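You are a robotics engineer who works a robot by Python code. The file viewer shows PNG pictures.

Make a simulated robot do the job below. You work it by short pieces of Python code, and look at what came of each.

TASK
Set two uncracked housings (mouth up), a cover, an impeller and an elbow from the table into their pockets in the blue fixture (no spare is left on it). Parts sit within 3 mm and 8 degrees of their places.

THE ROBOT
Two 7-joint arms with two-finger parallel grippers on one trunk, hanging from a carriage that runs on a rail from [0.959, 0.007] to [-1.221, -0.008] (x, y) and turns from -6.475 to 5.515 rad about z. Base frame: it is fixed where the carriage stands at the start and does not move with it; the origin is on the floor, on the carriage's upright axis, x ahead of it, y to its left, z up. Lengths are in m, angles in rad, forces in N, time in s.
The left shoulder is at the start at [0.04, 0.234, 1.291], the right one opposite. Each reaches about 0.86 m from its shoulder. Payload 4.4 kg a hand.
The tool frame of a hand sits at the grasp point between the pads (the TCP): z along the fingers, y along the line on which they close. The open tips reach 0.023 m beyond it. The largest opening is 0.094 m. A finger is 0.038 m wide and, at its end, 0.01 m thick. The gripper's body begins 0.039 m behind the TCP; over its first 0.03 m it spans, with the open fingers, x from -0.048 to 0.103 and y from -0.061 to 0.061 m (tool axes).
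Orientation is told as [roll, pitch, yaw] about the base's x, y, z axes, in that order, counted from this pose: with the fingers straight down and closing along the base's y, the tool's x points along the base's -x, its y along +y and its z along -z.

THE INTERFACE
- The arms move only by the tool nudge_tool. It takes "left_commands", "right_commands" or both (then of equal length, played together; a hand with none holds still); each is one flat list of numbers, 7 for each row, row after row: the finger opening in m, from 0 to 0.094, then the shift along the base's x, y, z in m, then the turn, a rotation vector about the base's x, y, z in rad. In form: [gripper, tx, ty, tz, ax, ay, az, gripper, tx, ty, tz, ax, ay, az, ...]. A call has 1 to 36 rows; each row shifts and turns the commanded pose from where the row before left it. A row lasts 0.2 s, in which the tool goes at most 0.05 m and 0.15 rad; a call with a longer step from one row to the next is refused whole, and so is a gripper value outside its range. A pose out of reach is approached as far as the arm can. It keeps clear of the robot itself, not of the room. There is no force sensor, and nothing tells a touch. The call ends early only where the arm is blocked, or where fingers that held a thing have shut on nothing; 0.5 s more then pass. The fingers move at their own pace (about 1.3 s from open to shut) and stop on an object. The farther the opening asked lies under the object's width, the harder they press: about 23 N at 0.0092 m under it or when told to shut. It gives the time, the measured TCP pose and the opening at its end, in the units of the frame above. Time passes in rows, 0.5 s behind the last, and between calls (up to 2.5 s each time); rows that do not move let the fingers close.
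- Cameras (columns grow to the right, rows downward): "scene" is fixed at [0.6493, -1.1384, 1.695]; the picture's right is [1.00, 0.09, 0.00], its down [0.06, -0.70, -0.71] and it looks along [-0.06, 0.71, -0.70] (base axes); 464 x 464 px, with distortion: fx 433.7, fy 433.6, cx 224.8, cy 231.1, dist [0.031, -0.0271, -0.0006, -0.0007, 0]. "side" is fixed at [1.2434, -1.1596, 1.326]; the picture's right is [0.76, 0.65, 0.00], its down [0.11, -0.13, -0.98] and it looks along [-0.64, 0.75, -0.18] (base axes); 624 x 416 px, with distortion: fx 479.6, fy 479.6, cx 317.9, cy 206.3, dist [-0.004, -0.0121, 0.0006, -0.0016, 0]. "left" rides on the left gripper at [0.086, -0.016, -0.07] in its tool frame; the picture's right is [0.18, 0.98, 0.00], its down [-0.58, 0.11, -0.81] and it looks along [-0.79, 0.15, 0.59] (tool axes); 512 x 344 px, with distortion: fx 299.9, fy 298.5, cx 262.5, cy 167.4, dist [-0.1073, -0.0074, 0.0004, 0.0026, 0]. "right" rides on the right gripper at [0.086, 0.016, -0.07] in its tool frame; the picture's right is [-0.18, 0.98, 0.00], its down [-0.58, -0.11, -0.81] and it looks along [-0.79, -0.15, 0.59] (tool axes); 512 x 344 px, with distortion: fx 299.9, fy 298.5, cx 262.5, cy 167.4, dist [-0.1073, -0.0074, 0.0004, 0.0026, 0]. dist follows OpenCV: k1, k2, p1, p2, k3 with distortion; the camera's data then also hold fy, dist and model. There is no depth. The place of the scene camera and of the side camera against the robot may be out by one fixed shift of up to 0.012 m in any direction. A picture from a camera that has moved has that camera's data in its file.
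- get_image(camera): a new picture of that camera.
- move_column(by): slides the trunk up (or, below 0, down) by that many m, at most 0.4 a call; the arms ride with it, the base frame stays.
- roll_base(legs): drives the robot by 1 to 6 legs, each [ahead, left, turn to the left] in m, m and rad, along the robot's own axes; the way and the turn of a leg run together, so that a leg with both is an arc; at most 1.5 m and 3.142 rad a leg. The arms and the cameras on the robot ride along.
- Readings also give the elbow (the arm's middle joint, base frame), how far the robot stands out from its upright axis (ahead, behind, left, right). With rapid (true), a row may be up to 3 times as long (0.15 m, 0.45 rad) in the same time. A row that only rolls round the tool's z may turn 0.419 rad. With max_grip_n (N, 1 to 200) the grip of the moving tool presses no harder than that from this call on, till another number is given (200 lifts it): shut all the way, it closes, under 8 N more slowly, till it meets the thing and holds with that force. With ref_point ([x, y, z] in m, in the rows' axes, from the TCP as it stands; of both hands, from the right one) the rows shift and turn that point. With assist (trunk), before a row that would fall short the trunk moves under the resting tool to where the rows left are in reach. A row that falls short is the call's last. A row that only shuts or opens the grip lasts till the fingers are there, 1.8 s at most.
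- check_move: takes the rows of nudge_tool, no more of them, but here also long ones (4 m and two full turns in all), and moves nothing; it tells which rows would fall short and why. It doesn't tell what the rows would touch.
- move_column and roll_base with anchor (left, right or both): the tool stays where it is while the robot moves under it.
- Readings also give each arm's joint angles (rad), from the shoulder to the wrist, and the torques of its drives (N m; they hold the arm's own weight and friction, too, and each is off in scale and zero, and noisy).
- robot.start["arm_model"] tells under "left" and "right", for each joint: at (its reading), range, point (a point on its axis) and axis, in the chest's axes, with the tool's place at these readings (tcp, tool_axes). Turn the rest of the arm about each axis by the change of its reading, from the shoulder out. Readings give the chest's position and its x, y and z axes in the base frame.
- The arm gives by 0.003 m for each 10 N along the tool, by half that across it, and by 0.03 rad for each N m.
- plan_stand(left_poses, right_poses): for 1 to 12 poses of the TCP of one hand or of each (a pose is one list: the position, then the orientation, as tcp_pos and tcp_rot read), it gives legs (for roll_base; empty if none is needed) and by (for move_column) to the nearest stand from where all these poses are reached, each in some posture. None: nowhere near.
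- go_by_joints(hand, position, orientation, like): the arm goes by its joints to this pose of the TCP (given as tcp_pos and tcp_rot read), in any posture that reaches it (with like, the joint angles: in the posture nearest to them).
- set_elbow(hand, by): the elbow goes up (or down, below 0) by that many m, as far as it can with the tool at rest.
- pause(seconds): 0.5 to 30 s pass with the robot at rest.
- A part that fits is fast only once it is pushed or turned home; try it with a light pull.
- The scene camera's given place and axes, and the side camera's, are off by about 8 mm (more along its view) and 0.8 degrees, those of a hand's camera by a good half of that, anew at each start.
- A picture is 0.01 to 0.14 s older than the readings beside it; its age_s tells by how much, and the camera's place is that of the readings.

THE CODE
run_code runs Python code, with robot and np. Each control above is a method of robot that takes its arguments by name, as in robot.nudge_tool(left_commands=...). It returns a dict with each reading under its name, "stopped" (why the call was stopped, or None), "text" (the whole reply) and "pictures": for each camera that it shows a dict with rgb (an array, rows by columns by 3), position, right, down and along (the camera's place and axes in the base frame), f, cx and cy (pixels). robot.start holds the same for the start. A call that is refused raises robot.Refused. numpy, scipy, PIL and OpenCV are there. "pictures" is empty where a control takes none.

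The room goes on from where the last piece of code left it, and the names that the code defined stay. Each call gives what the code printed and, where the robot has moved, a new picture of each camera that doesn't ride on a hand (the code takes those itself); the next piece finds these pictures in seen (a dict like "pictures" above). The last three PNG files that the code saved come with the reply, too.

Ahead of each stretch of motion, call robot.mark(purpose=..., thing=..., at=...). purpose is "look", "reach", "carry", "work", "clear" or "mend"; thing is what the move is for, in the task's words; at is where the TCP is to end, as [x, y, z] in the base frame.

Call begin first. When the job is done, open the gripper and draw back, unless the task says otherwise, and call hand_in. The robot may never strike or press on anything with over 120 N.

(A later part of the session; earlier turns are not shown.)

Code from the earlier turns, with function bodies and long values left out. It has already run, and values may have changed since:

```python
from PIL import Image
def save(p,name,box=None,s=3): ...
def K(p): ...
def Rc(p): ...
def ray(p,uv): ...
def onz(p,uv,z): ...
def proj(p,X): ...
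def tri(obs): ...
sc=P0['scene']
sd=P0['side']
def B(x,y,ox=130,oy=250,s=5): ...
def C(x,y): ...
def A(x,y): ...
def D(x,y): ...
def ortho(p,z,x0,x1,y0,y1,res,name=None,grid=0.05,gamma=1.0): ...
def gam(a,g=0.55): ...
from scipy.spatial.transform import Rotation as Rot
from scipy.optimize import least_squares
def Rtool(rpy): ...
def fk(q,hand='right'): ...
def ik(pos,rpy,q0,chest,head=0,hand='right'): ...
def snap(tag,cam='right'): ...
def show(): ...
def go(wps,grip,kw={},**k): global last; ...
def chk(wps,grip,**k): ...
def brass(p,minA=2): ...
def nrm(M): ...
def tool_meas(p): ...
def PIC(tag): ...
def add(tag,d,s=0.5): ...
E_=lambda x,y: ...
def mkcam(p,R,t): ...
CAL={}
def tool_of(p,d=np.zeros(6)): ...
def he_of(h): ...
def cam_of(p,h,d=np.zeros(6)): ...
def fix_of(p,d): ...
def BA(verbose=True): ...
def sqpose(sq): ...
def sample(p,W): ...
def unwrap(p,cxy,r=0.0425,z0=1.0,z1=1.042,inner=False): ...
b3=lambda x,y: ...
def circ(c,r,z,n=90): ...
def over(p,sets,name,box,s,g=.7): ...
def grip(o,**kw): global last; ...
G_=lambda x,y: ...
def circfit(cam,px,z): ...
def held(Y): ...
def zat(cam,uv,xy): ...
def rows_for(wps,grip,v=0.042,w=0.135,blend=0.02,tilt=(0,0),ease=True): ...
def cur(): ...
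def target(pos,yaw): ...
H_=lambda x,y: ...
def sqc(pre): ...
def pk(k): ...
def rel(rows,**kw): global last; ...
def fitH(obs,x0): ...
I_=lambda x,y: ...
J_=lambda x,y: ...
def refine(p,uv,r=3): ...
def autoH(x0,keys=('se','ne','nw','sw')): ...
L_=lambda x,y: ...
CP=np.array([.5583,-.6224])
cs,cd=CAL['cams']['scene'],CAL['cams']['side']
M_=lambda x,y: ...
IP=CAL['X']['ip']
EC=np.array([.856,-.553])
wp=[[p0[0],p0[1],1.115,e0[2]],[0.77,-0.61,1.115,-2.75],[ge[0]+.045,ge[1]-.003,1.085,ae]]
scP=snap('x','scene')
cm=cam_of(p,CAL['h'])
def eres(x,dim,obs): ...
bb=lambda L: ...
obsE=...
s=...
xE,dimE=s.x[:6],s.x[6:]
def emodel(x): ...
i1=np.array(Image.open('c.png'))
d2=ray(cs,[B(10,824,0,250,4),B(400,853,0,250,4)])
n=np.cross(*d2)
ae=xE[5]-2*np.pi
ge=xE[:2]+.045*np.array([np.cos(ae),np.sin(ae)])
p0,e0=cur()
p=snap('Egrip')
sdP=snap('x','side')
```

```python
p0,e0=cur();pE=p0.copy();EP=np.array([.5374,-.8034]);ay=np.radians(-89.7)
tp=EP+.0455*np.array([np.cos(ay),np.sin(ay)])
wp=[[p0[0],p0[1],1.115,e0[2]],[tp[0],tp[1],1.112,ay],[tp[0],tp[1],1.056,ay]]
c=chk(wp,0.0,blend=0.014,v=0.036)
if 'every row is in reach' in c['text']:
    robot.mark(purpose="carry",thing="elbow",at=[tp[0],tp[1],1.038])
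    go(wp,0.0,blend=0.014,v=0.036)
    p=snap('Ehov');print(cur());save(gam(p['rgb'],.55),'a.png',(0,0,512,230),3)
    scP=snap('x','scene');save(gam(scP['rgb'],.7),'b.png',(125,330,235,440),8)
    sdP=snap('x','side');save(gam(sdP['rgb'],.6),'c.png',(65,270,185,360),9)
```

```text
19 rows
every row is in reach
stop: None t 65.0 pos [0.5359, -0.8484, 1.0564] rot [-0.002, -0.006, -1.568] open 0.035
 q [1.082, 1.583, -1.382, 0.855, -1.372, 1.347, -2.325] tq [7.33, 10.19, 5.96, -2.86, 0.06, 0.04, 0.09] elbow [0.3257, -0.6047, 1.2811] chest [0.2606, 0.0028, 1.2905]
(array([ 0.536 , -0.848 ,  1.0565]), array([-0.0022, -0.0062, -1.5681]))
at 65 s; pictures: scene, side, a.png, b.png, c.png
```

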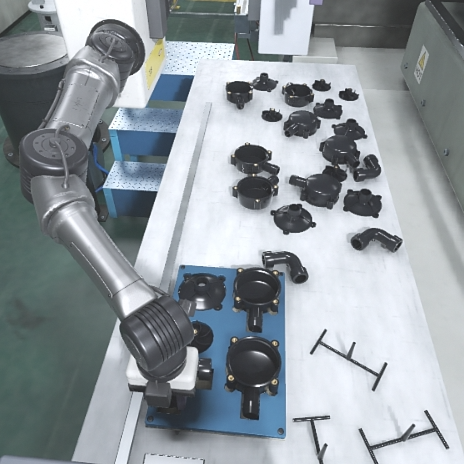

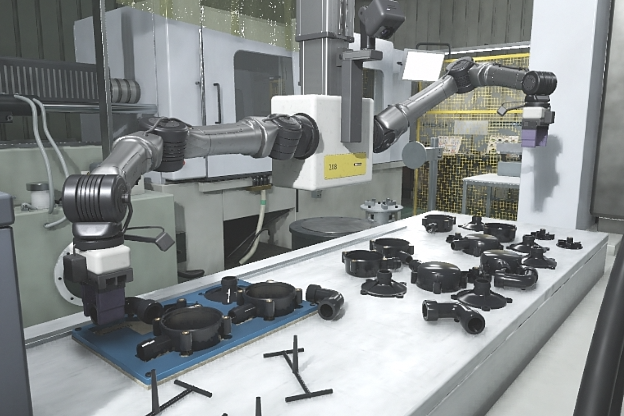

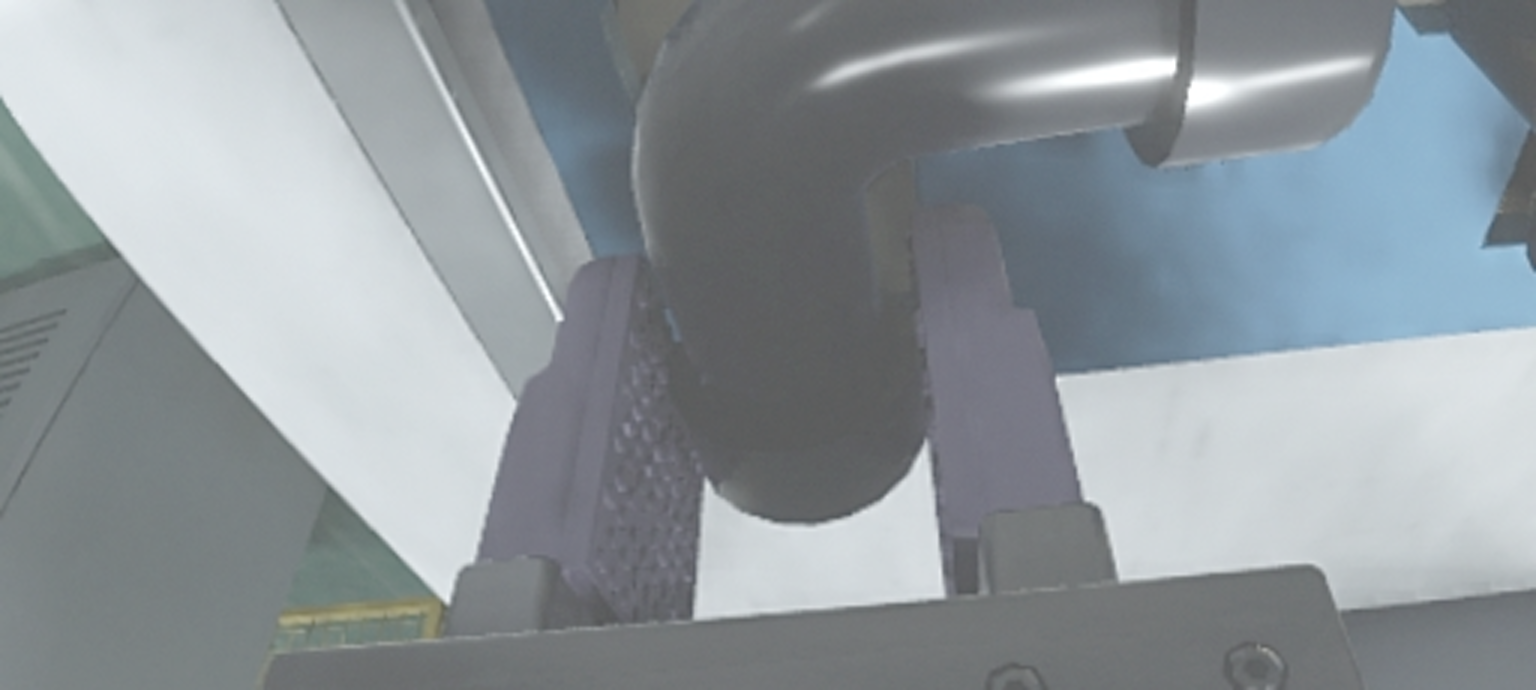

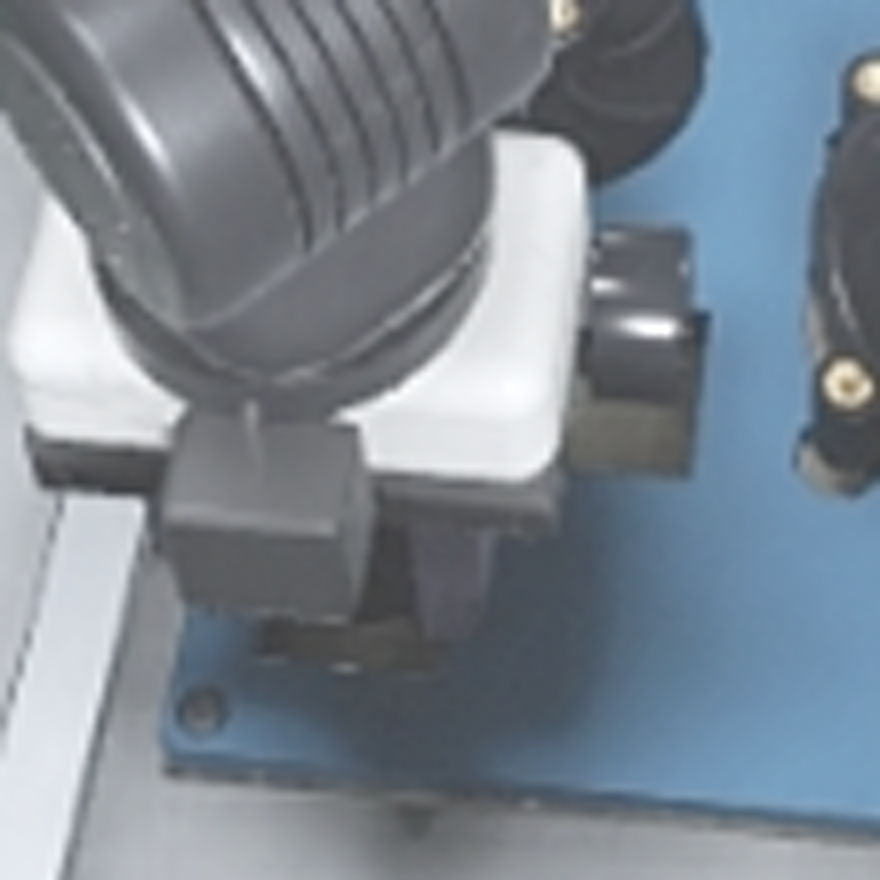

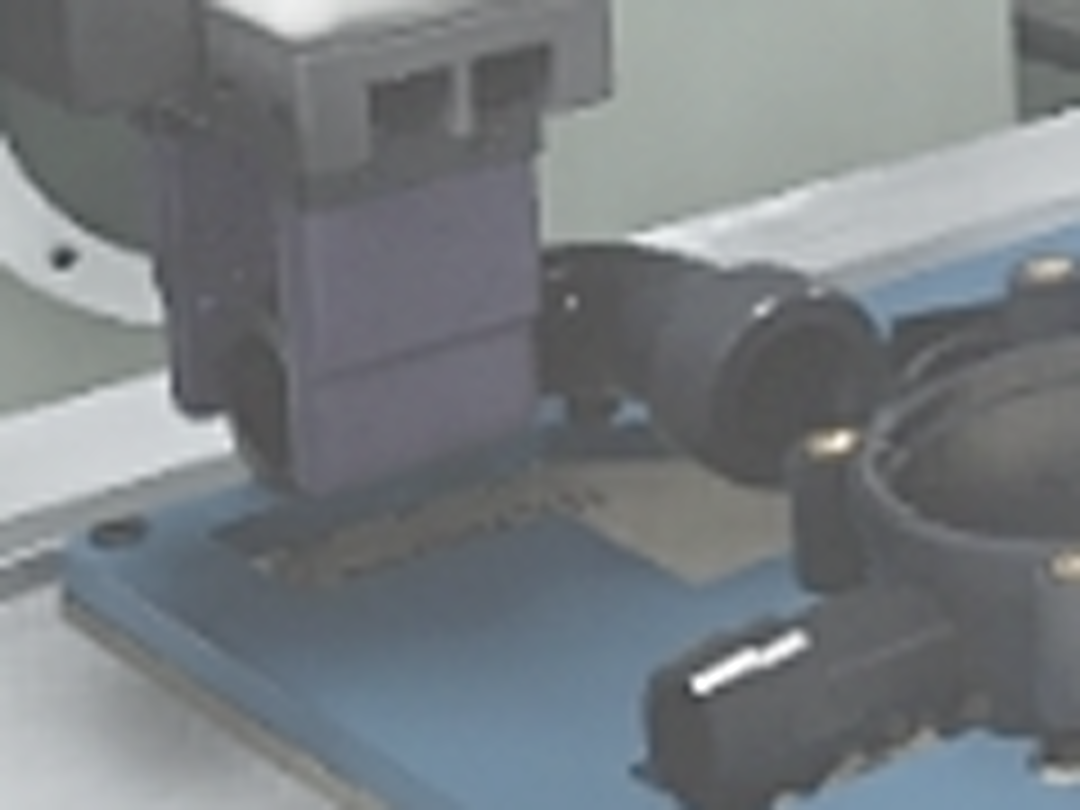

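```python
cm=cam_of(p,CAL['h']);p0,e0=cur()
def obsEh(cm): return [(cm,'pipe',0,bb([(661,290),(678,335),(868,230),(873,280)]),1),(cm,'pipe',1,bb([(950,151),(1030,140),(1110,128)]),1),
(cm,'sock',1,bb([(1190,163),(1300,146)]),1),(cm,'end',0,bb([(730,499),(770,518),(810,523),(860,511),(900,481)]),1),
(cm,'step',1,bb([(1196,20),(1191,85),(1180,135),(1155,167),(1128,135)]),1),(cm,'end',1,bb([(1394,15),(1380,80),(1350,125)]),1)]
s=least_squares(lambda v:np.r_[eres(v,dimE,obsEh(cm)),(v[2]-(1.0158+p0[2]-pE[2]))/.0007,v[3:5]/.01],[.536,-.803,1.04,0,0,-1.57],x_scale=.001)
xh=s.x;print(xh[:3],np.degrees(xh[3:]),np.abs(s.fun).max())
def poly(P,n=12): P=np.array(P);return np.concatenate([np.linspace(P[i],P[(i+1)%len(P)],n) for i in range(len(P))])
X=CAL['X'];pock=poly([X['e1'],X['e2'],X['e3'],X['e4'],[.5568,-.8228,1.0126],[.6005,-.8228,1.0126],X['e6']])
over(mkcam(scP,Rc(cs),cs['position']),emodel(xh)+[pock],'b.png',(125,330,235,440),8)
over(mkcam(sdP,Rc(cd),cd['position']),emodel(xh)+[pock],'c.png',(65,270,185,360),9,.6)
over(cm,emodel(xh)+[pock],'a.png',(150,0,512,200),4,.5)
print('edge hand',onz(cm,bb([(1070,375),(1500,329),(500,40),(585,235),(1483,247)]),1.0126))
print('edge scene',onz(cs,[B(*q,125,330,8) for q in[(300,773),(800,811),(170,700)]]+[B(553,845)],1.0126))
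```

```text
[ 0.535  -0.8023  1.04  ] [ -0.6171   0.4581 -89.3368] 1.8895935811715157
edge hand [[ 0.5815 -0.8873  1.0126]
 [ 0.6634 -0.8866  1.0126]
 [ 0.5026 -0.8069  1.0126]
 [ 0.5027 -0.8405  1.0126]
 [ 0.6515 -0.8655  1.0126]]
edge scene [[ 0.5329 -0.8879  1.0126]
 [ 0.6298 -0.8855  1.0126]
 [ 0.5047 -0.8767  1.0126]
 [ 0.6523 -0.8645  1.0126]]
at 65 s; pictures: b.png, c.png, a.png
```

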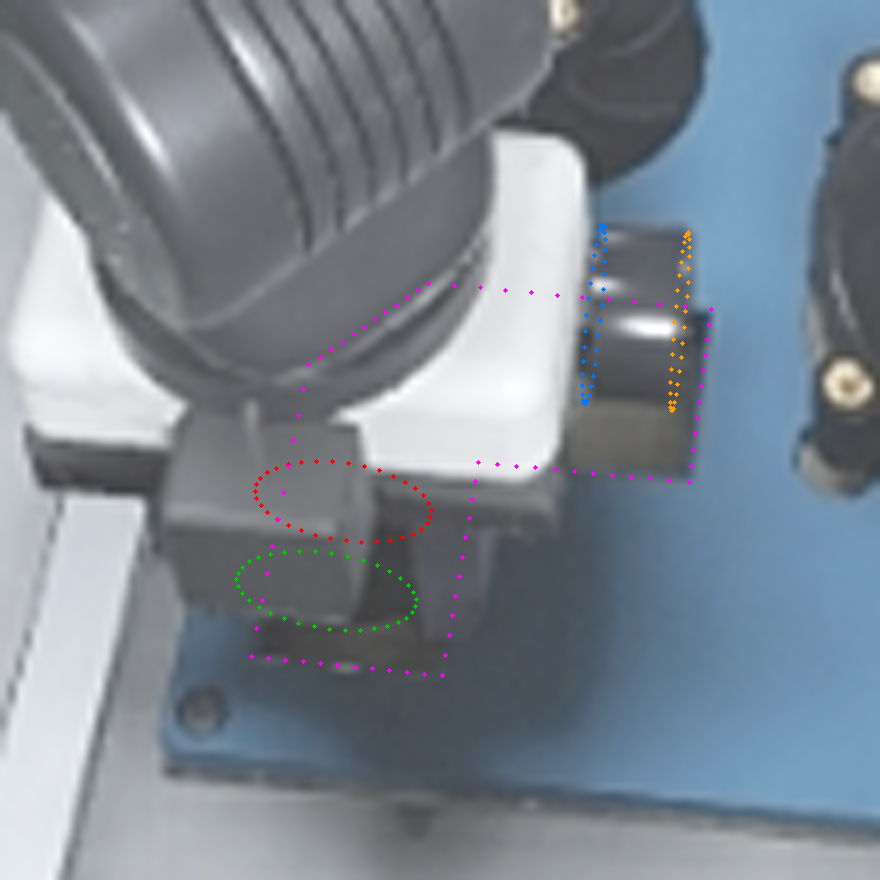

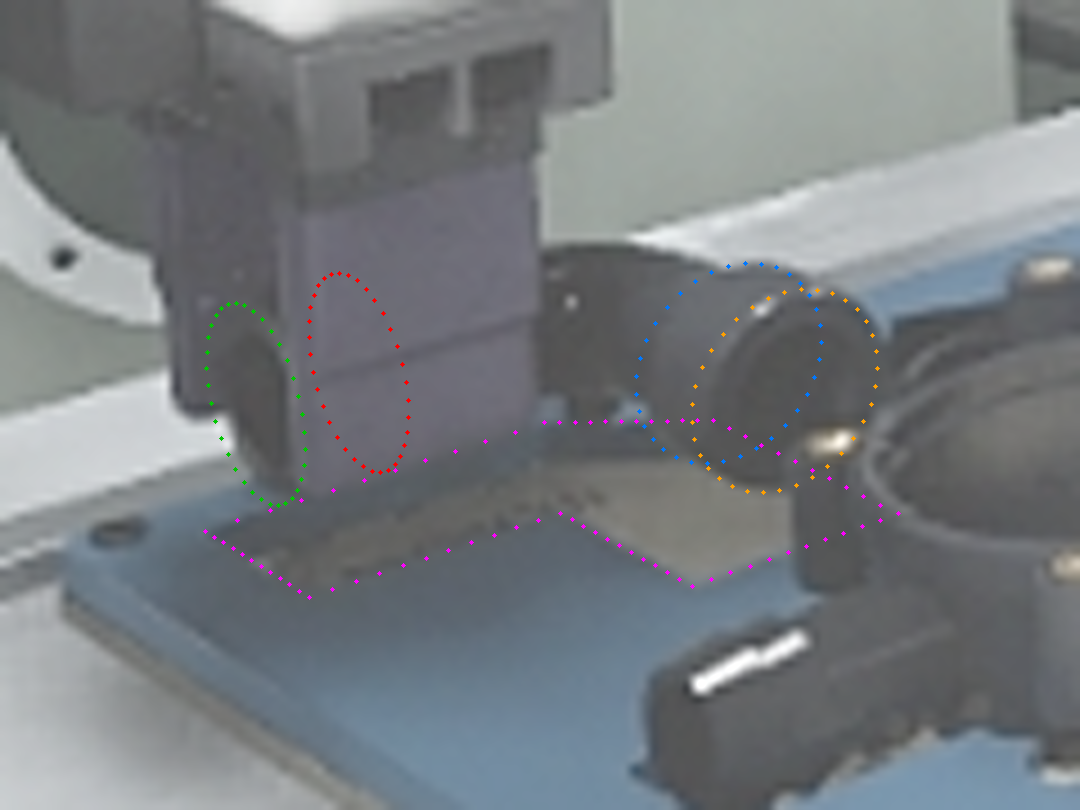

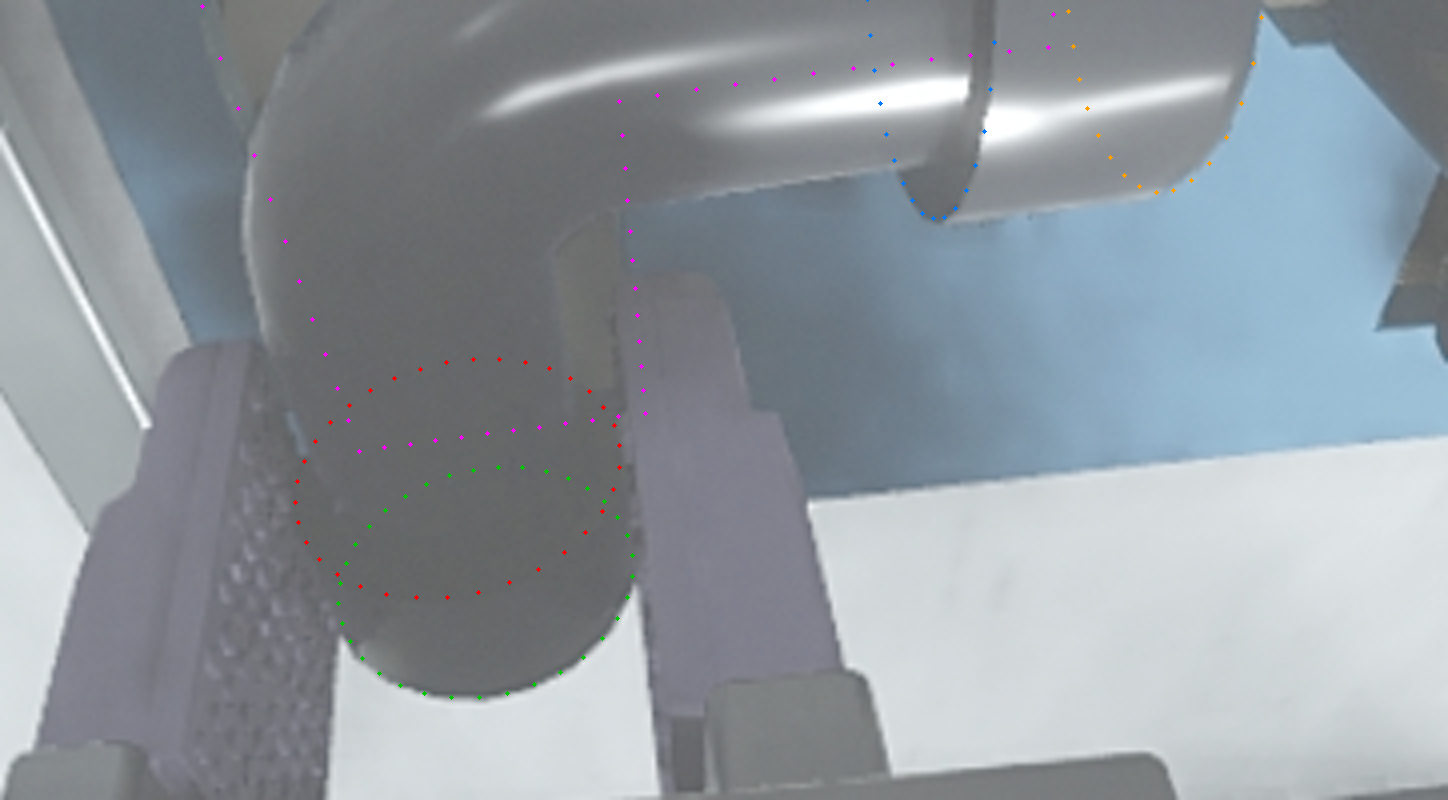

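```python
Rt,tt=tool_meas(p);eR=Rt.T@Rot.from_euler('xyz',xh[3:]).as_matrix();eT=Rt.T@(xh[:3]-tt)
robot.mark(purpose="carry",thing="elbow",at=[p0[0]+.002,p0[1]-.0012,p0[2]-.018])
rel([[0,.0017,-.0015,-.004,0,0,-.004],[0,.0004,-.0003,-.006],[0,0,0,-.005],[0,0,0,-.003]])
p=snap('Edown');print(cur(),cur()[0]-p0);save(gam(p['rgb'],.5),'a.png',(150,0,512,200),4)
Rt,tt=tool_meas(p);print(tt+Rt@eT,Rot.from_matrix(Rt@eR).as_euler('xyz',degrees=True))
scP=snap('x','scene');save(gam(scP['rgb'],.6),'b.png',(125,330,235,440),8)
sdP=snap('x','side');save(gam(sdP['rgb'],.6),'c.png',(65,270,185,360),9)
```

```text
stop: None t 66.0 pos [0.5394, -0.8493, 1.0396] rot [-0.002, -0.004, -1.568] open 0.035
 q [1.054, 1.552, -1.401, 0.813, -1.339, 1.314, -2.346] tq [7.35, 9.0, 4.78, -3.38, 0.14, -0.21, 0.12] elbow [0.3322, -0.6055, 1.2768] chest [0.2603, 0.0028, 1.2905]
(array([ 0.5398, -0.8489,  1.0388]), array([-0.0026, -0.0042, -1.5673])) [ 0.0038 -0.0009 -0.0178]
[ 0.5387 -0.8032  1.0223] [ -0.6358   0.5738 -89.2932]
at 66 s; pictures: scene, side, a.png, b.png, c.png
```

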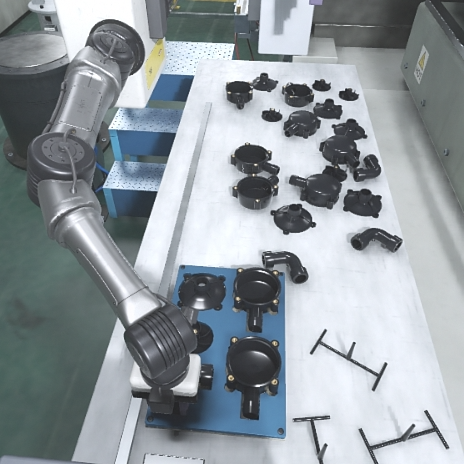

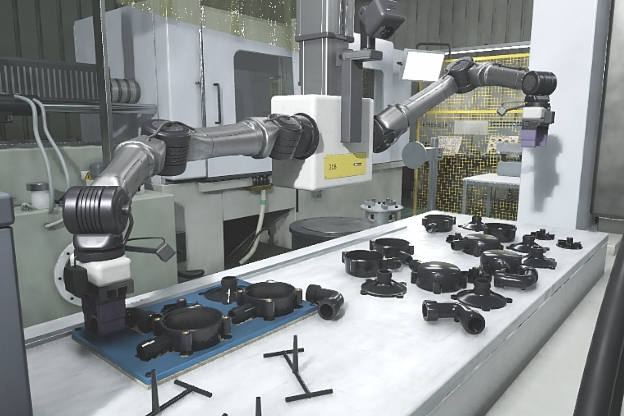

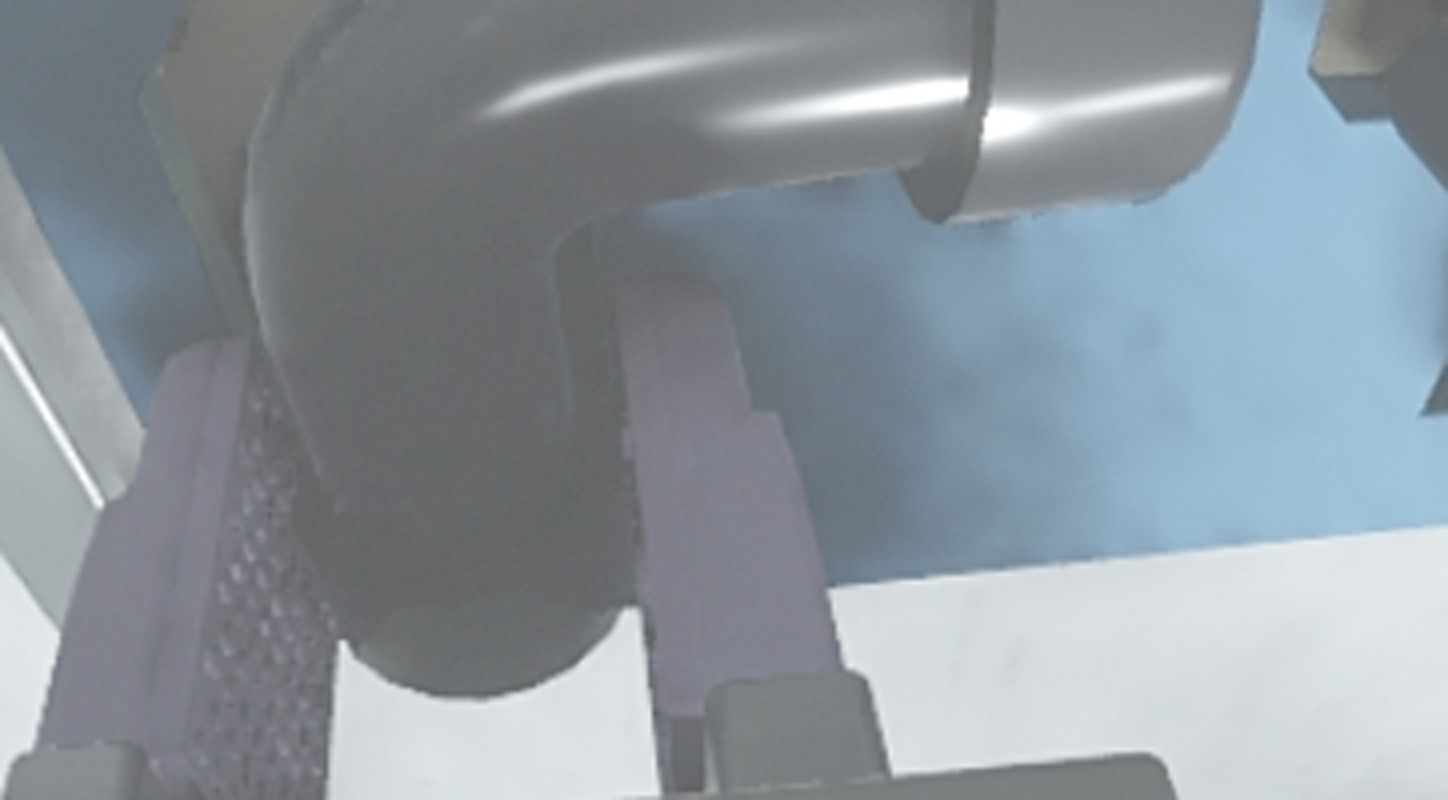

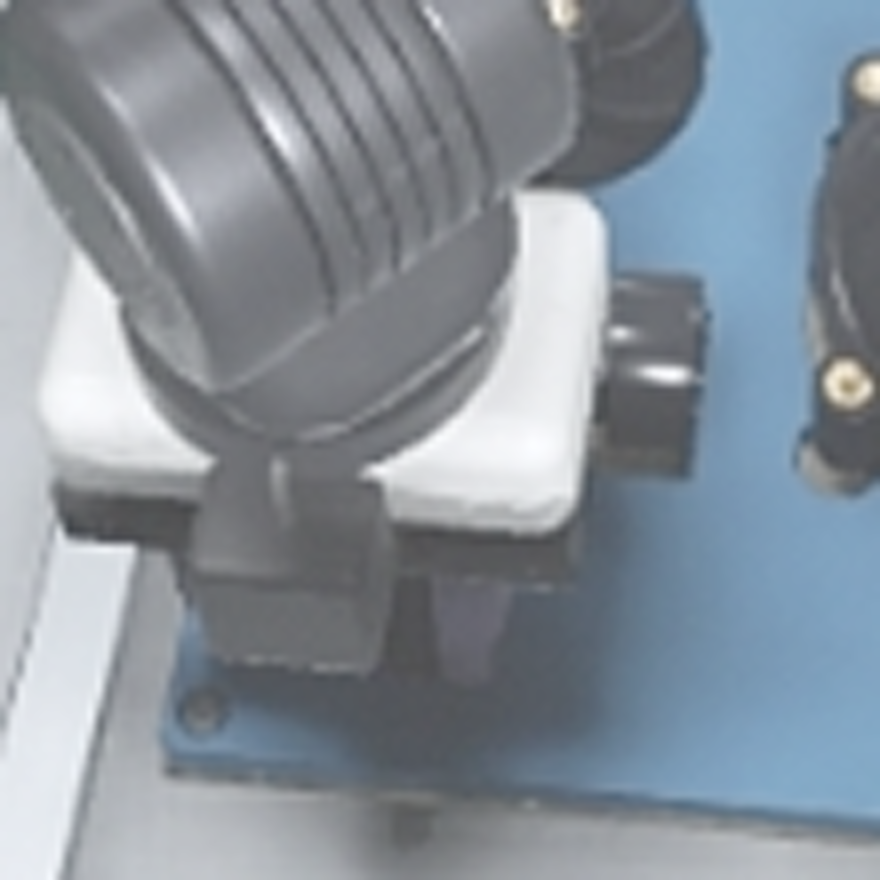

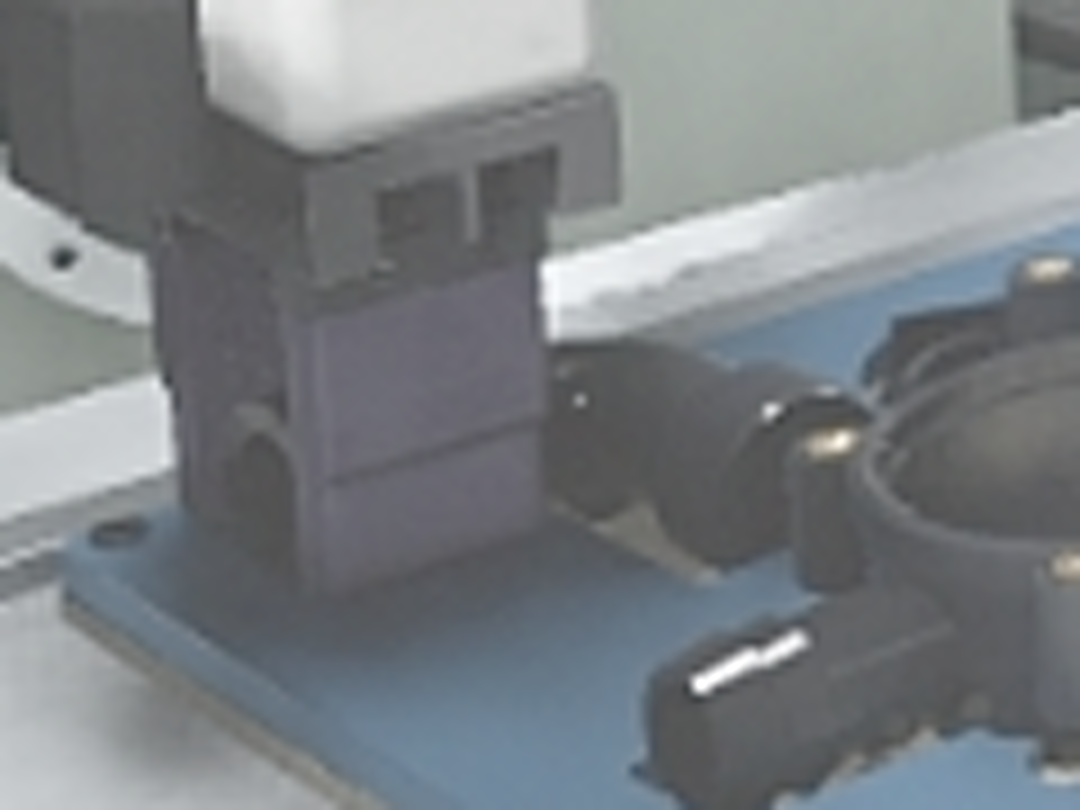

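```python
p0,e0=cur()
robot.mark(purpose="clear",thing="elbow",at=[0.52,-0.62,1.21])
grip(0.055)
go([[p0[0],p0[1],1.12,e0[2]],[0.52,-0.62,1.21,-1.05]],[0.055,0.094],blend=0.016,v=0.038)
p=snap('end');save(gam(p['rgb'],.65),'a.png',(0,0,512,230),3)
scP=snap('x','scene');sdP=snap('x','side')
xT=np.r_[EP,1.022,0,0,ay]
over(mkcam(scP,Rc(cs),cs['position']),emodel(xT)+[circ(CP,.0105,1.042,24),circ(IP,.0078,1.0293,16)],'b.png',(135,255,300,445),6)
over(mkcam(sdP,Rc(cd),cd['position']),emodel(xT)+[circ(CP,.013,1.042,24),circ(IP,.0078,1.0293,16)],'c.png',(65,265,325,390),5)
autoH(np.r_[.665,-.622,1.044,0,0,-1.565]);print(pk('P1'));autoH(np.r_[.667,-.779,1.044,0,0,-1.565]);print(pk('P2'))
```

```text
stop: None t 66.8 pos [0.5408, -0.8501, 1.038] rot [-0.003, 0.0, -1.564] open 0.0553
 q [1.052, 1.548, -1.401, 0.81, -1.335, 1.312, -2.349] tq [7.36, 11.02, 4.92, -3.27, 0.0, 0.08, 0.1] elbow [0.336, -0.6073, 1.278] chest [0.2606, 0.0028, 1.2904]
stop: None t 69.5 pos [0.5157, -0.6208, 1.2097] rot [0.001, -0.001, -1.058] open 0.0941
 q [1.244, 1.963, -1.136, 1.93, -1.41, 1.648, -2.087] tq [1.71, 5.75, 7.67, -1.82, 0.02, -0.02, 0.05] elbow [0.1926, -0.5885, 1.3384] chest [0.2606, 0.0028, 1.2905]
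8 centre [ 0.6656 -0.6218  1.044 ] deg [ -0.0676   0.1134 -89.398 ] maxres 0.53
[ 0.665  -0.6219  1.0126]
8 centre [ 0.6668 -0.7792  1.0438] deg [ -0.1564  -0.5228 -89.7563] maxres 0.34
[ 0.6659 -0.7789  1.0126]
at 69 s; pictures: scene, side, a.png, b.png, c.png
```

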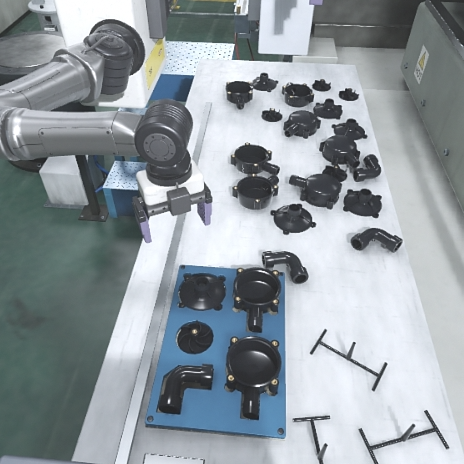

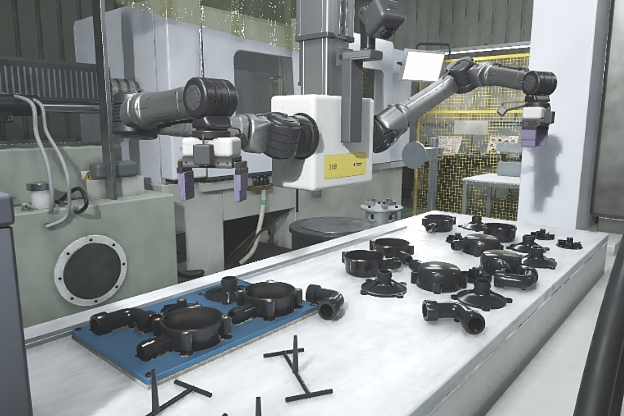

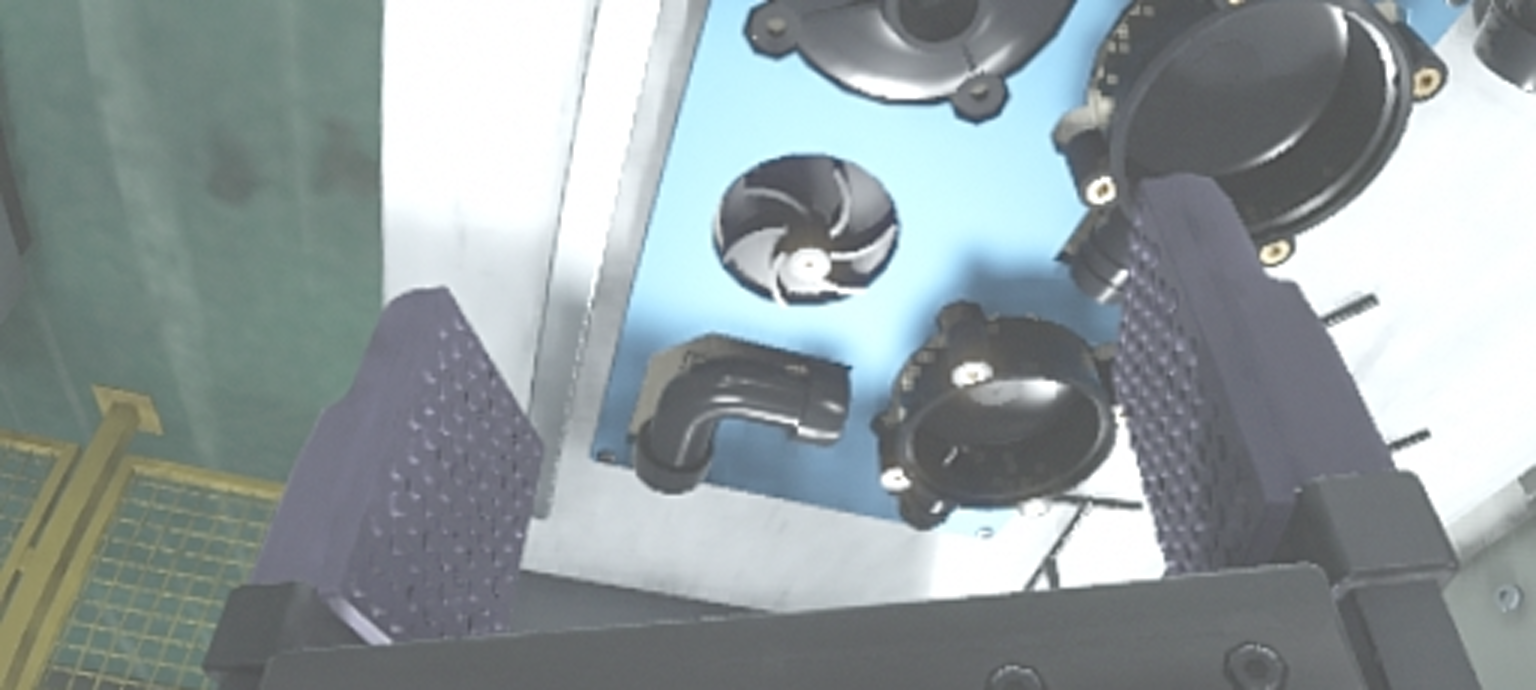

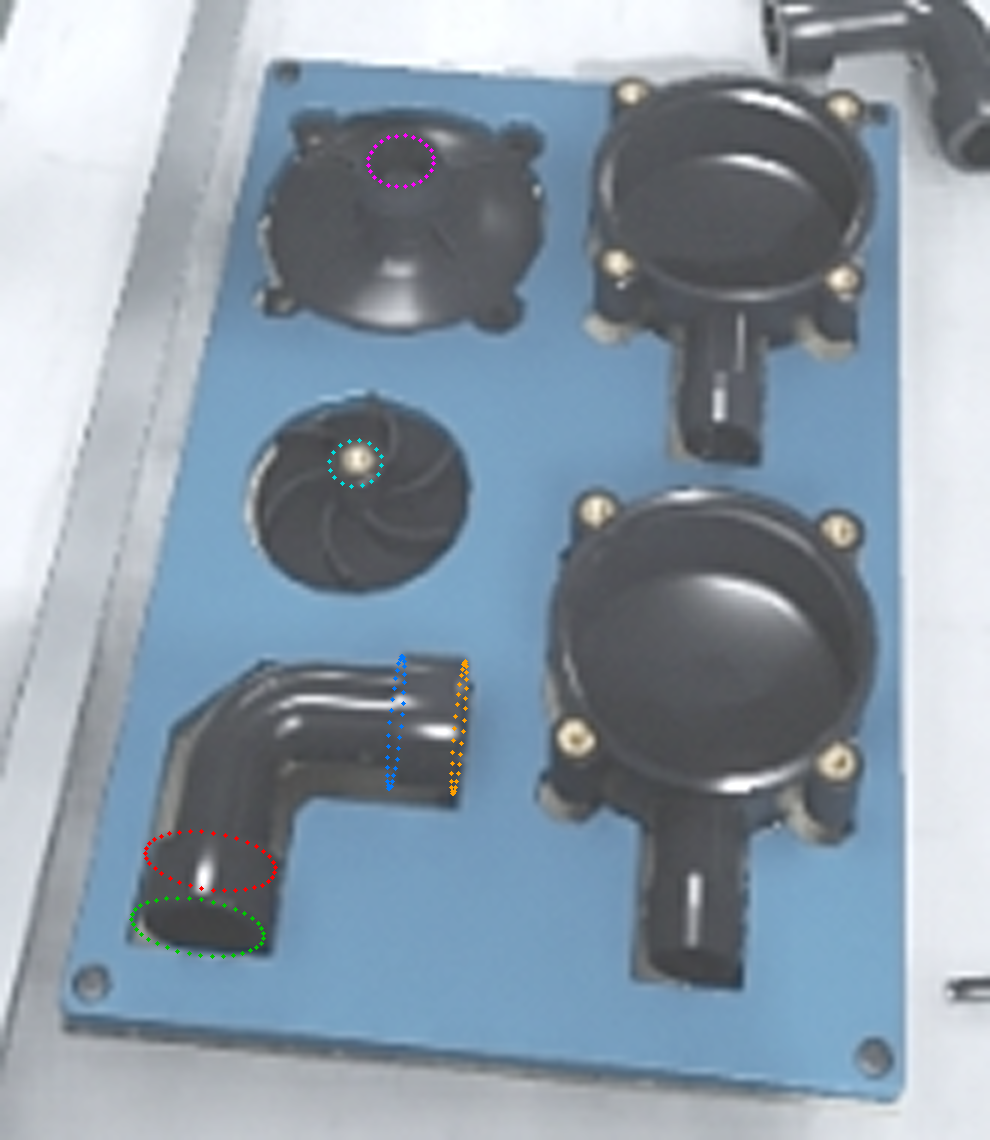

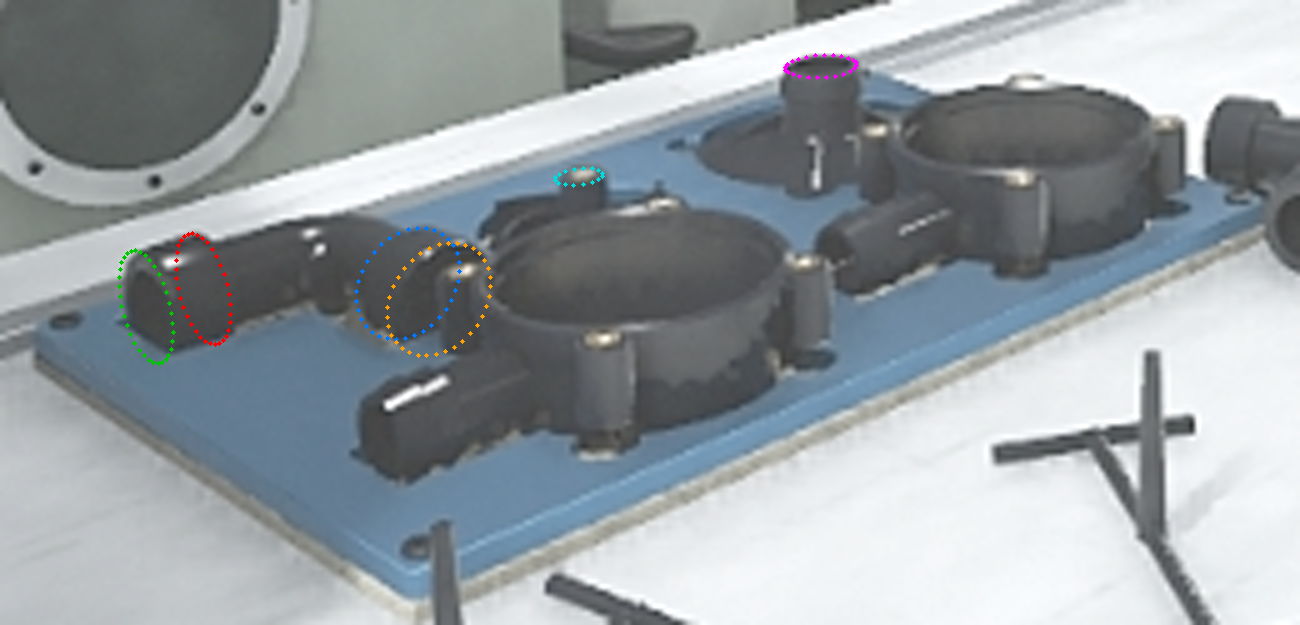

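```python
cm=cam_of(p,CAL['h'])
print(tri([(cs,refine(scP,proj(cs,[IP[0],IP[1],1.0293])[0],3.5)),(cd,B(582,174,65,265,5)),(cm,b3(809,264))]),IP)
a,b=sc['rgb'],scP['rgb'];df=np.clip(np.abs(a.astype(int)-b).max(2)*2,0,255).astype('u1')
save(np.hstack([a[50:,130:],b[50:,130:],np.dstack([df]*3)[50:,130:]]),'a.png',None,1.5)
over(cm,emodel(xT)+[pock],'b.png',(195,100,300,175),10)
```

```text
(array([ 0.5592, -0.7261,  1.0299]), [array([-0.1, -0. ]), array([-0.1,  0. ]), array([ 0.3, -0. ])]) [ 0.5589 -0.7272  1.0126]
at 69 s; pictures: a.png, b.png
```

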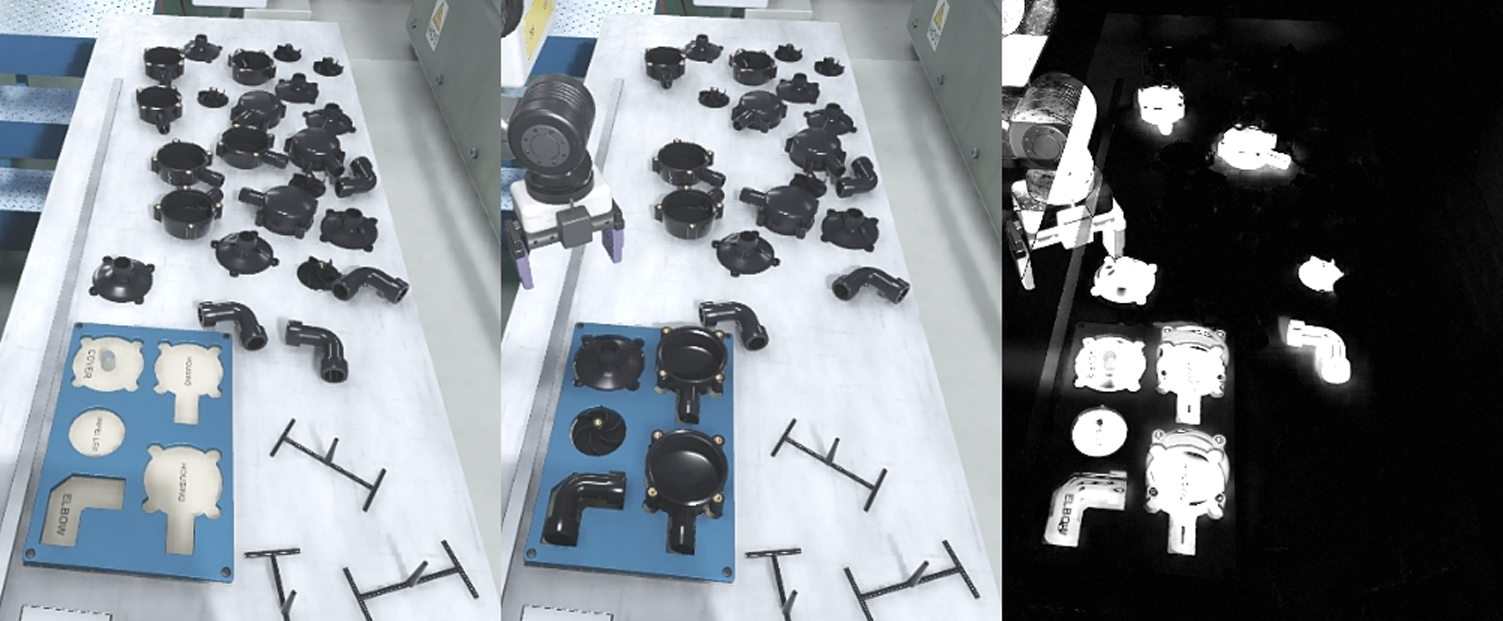

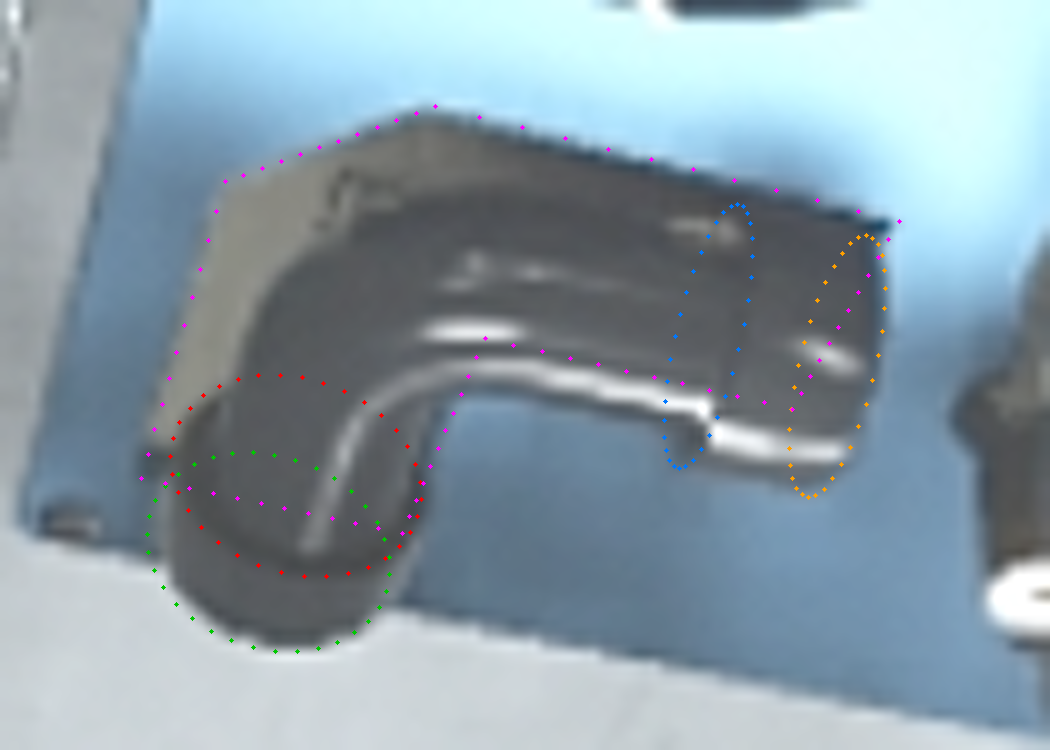

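Request:
hand_in()

```text
Handed in.
```

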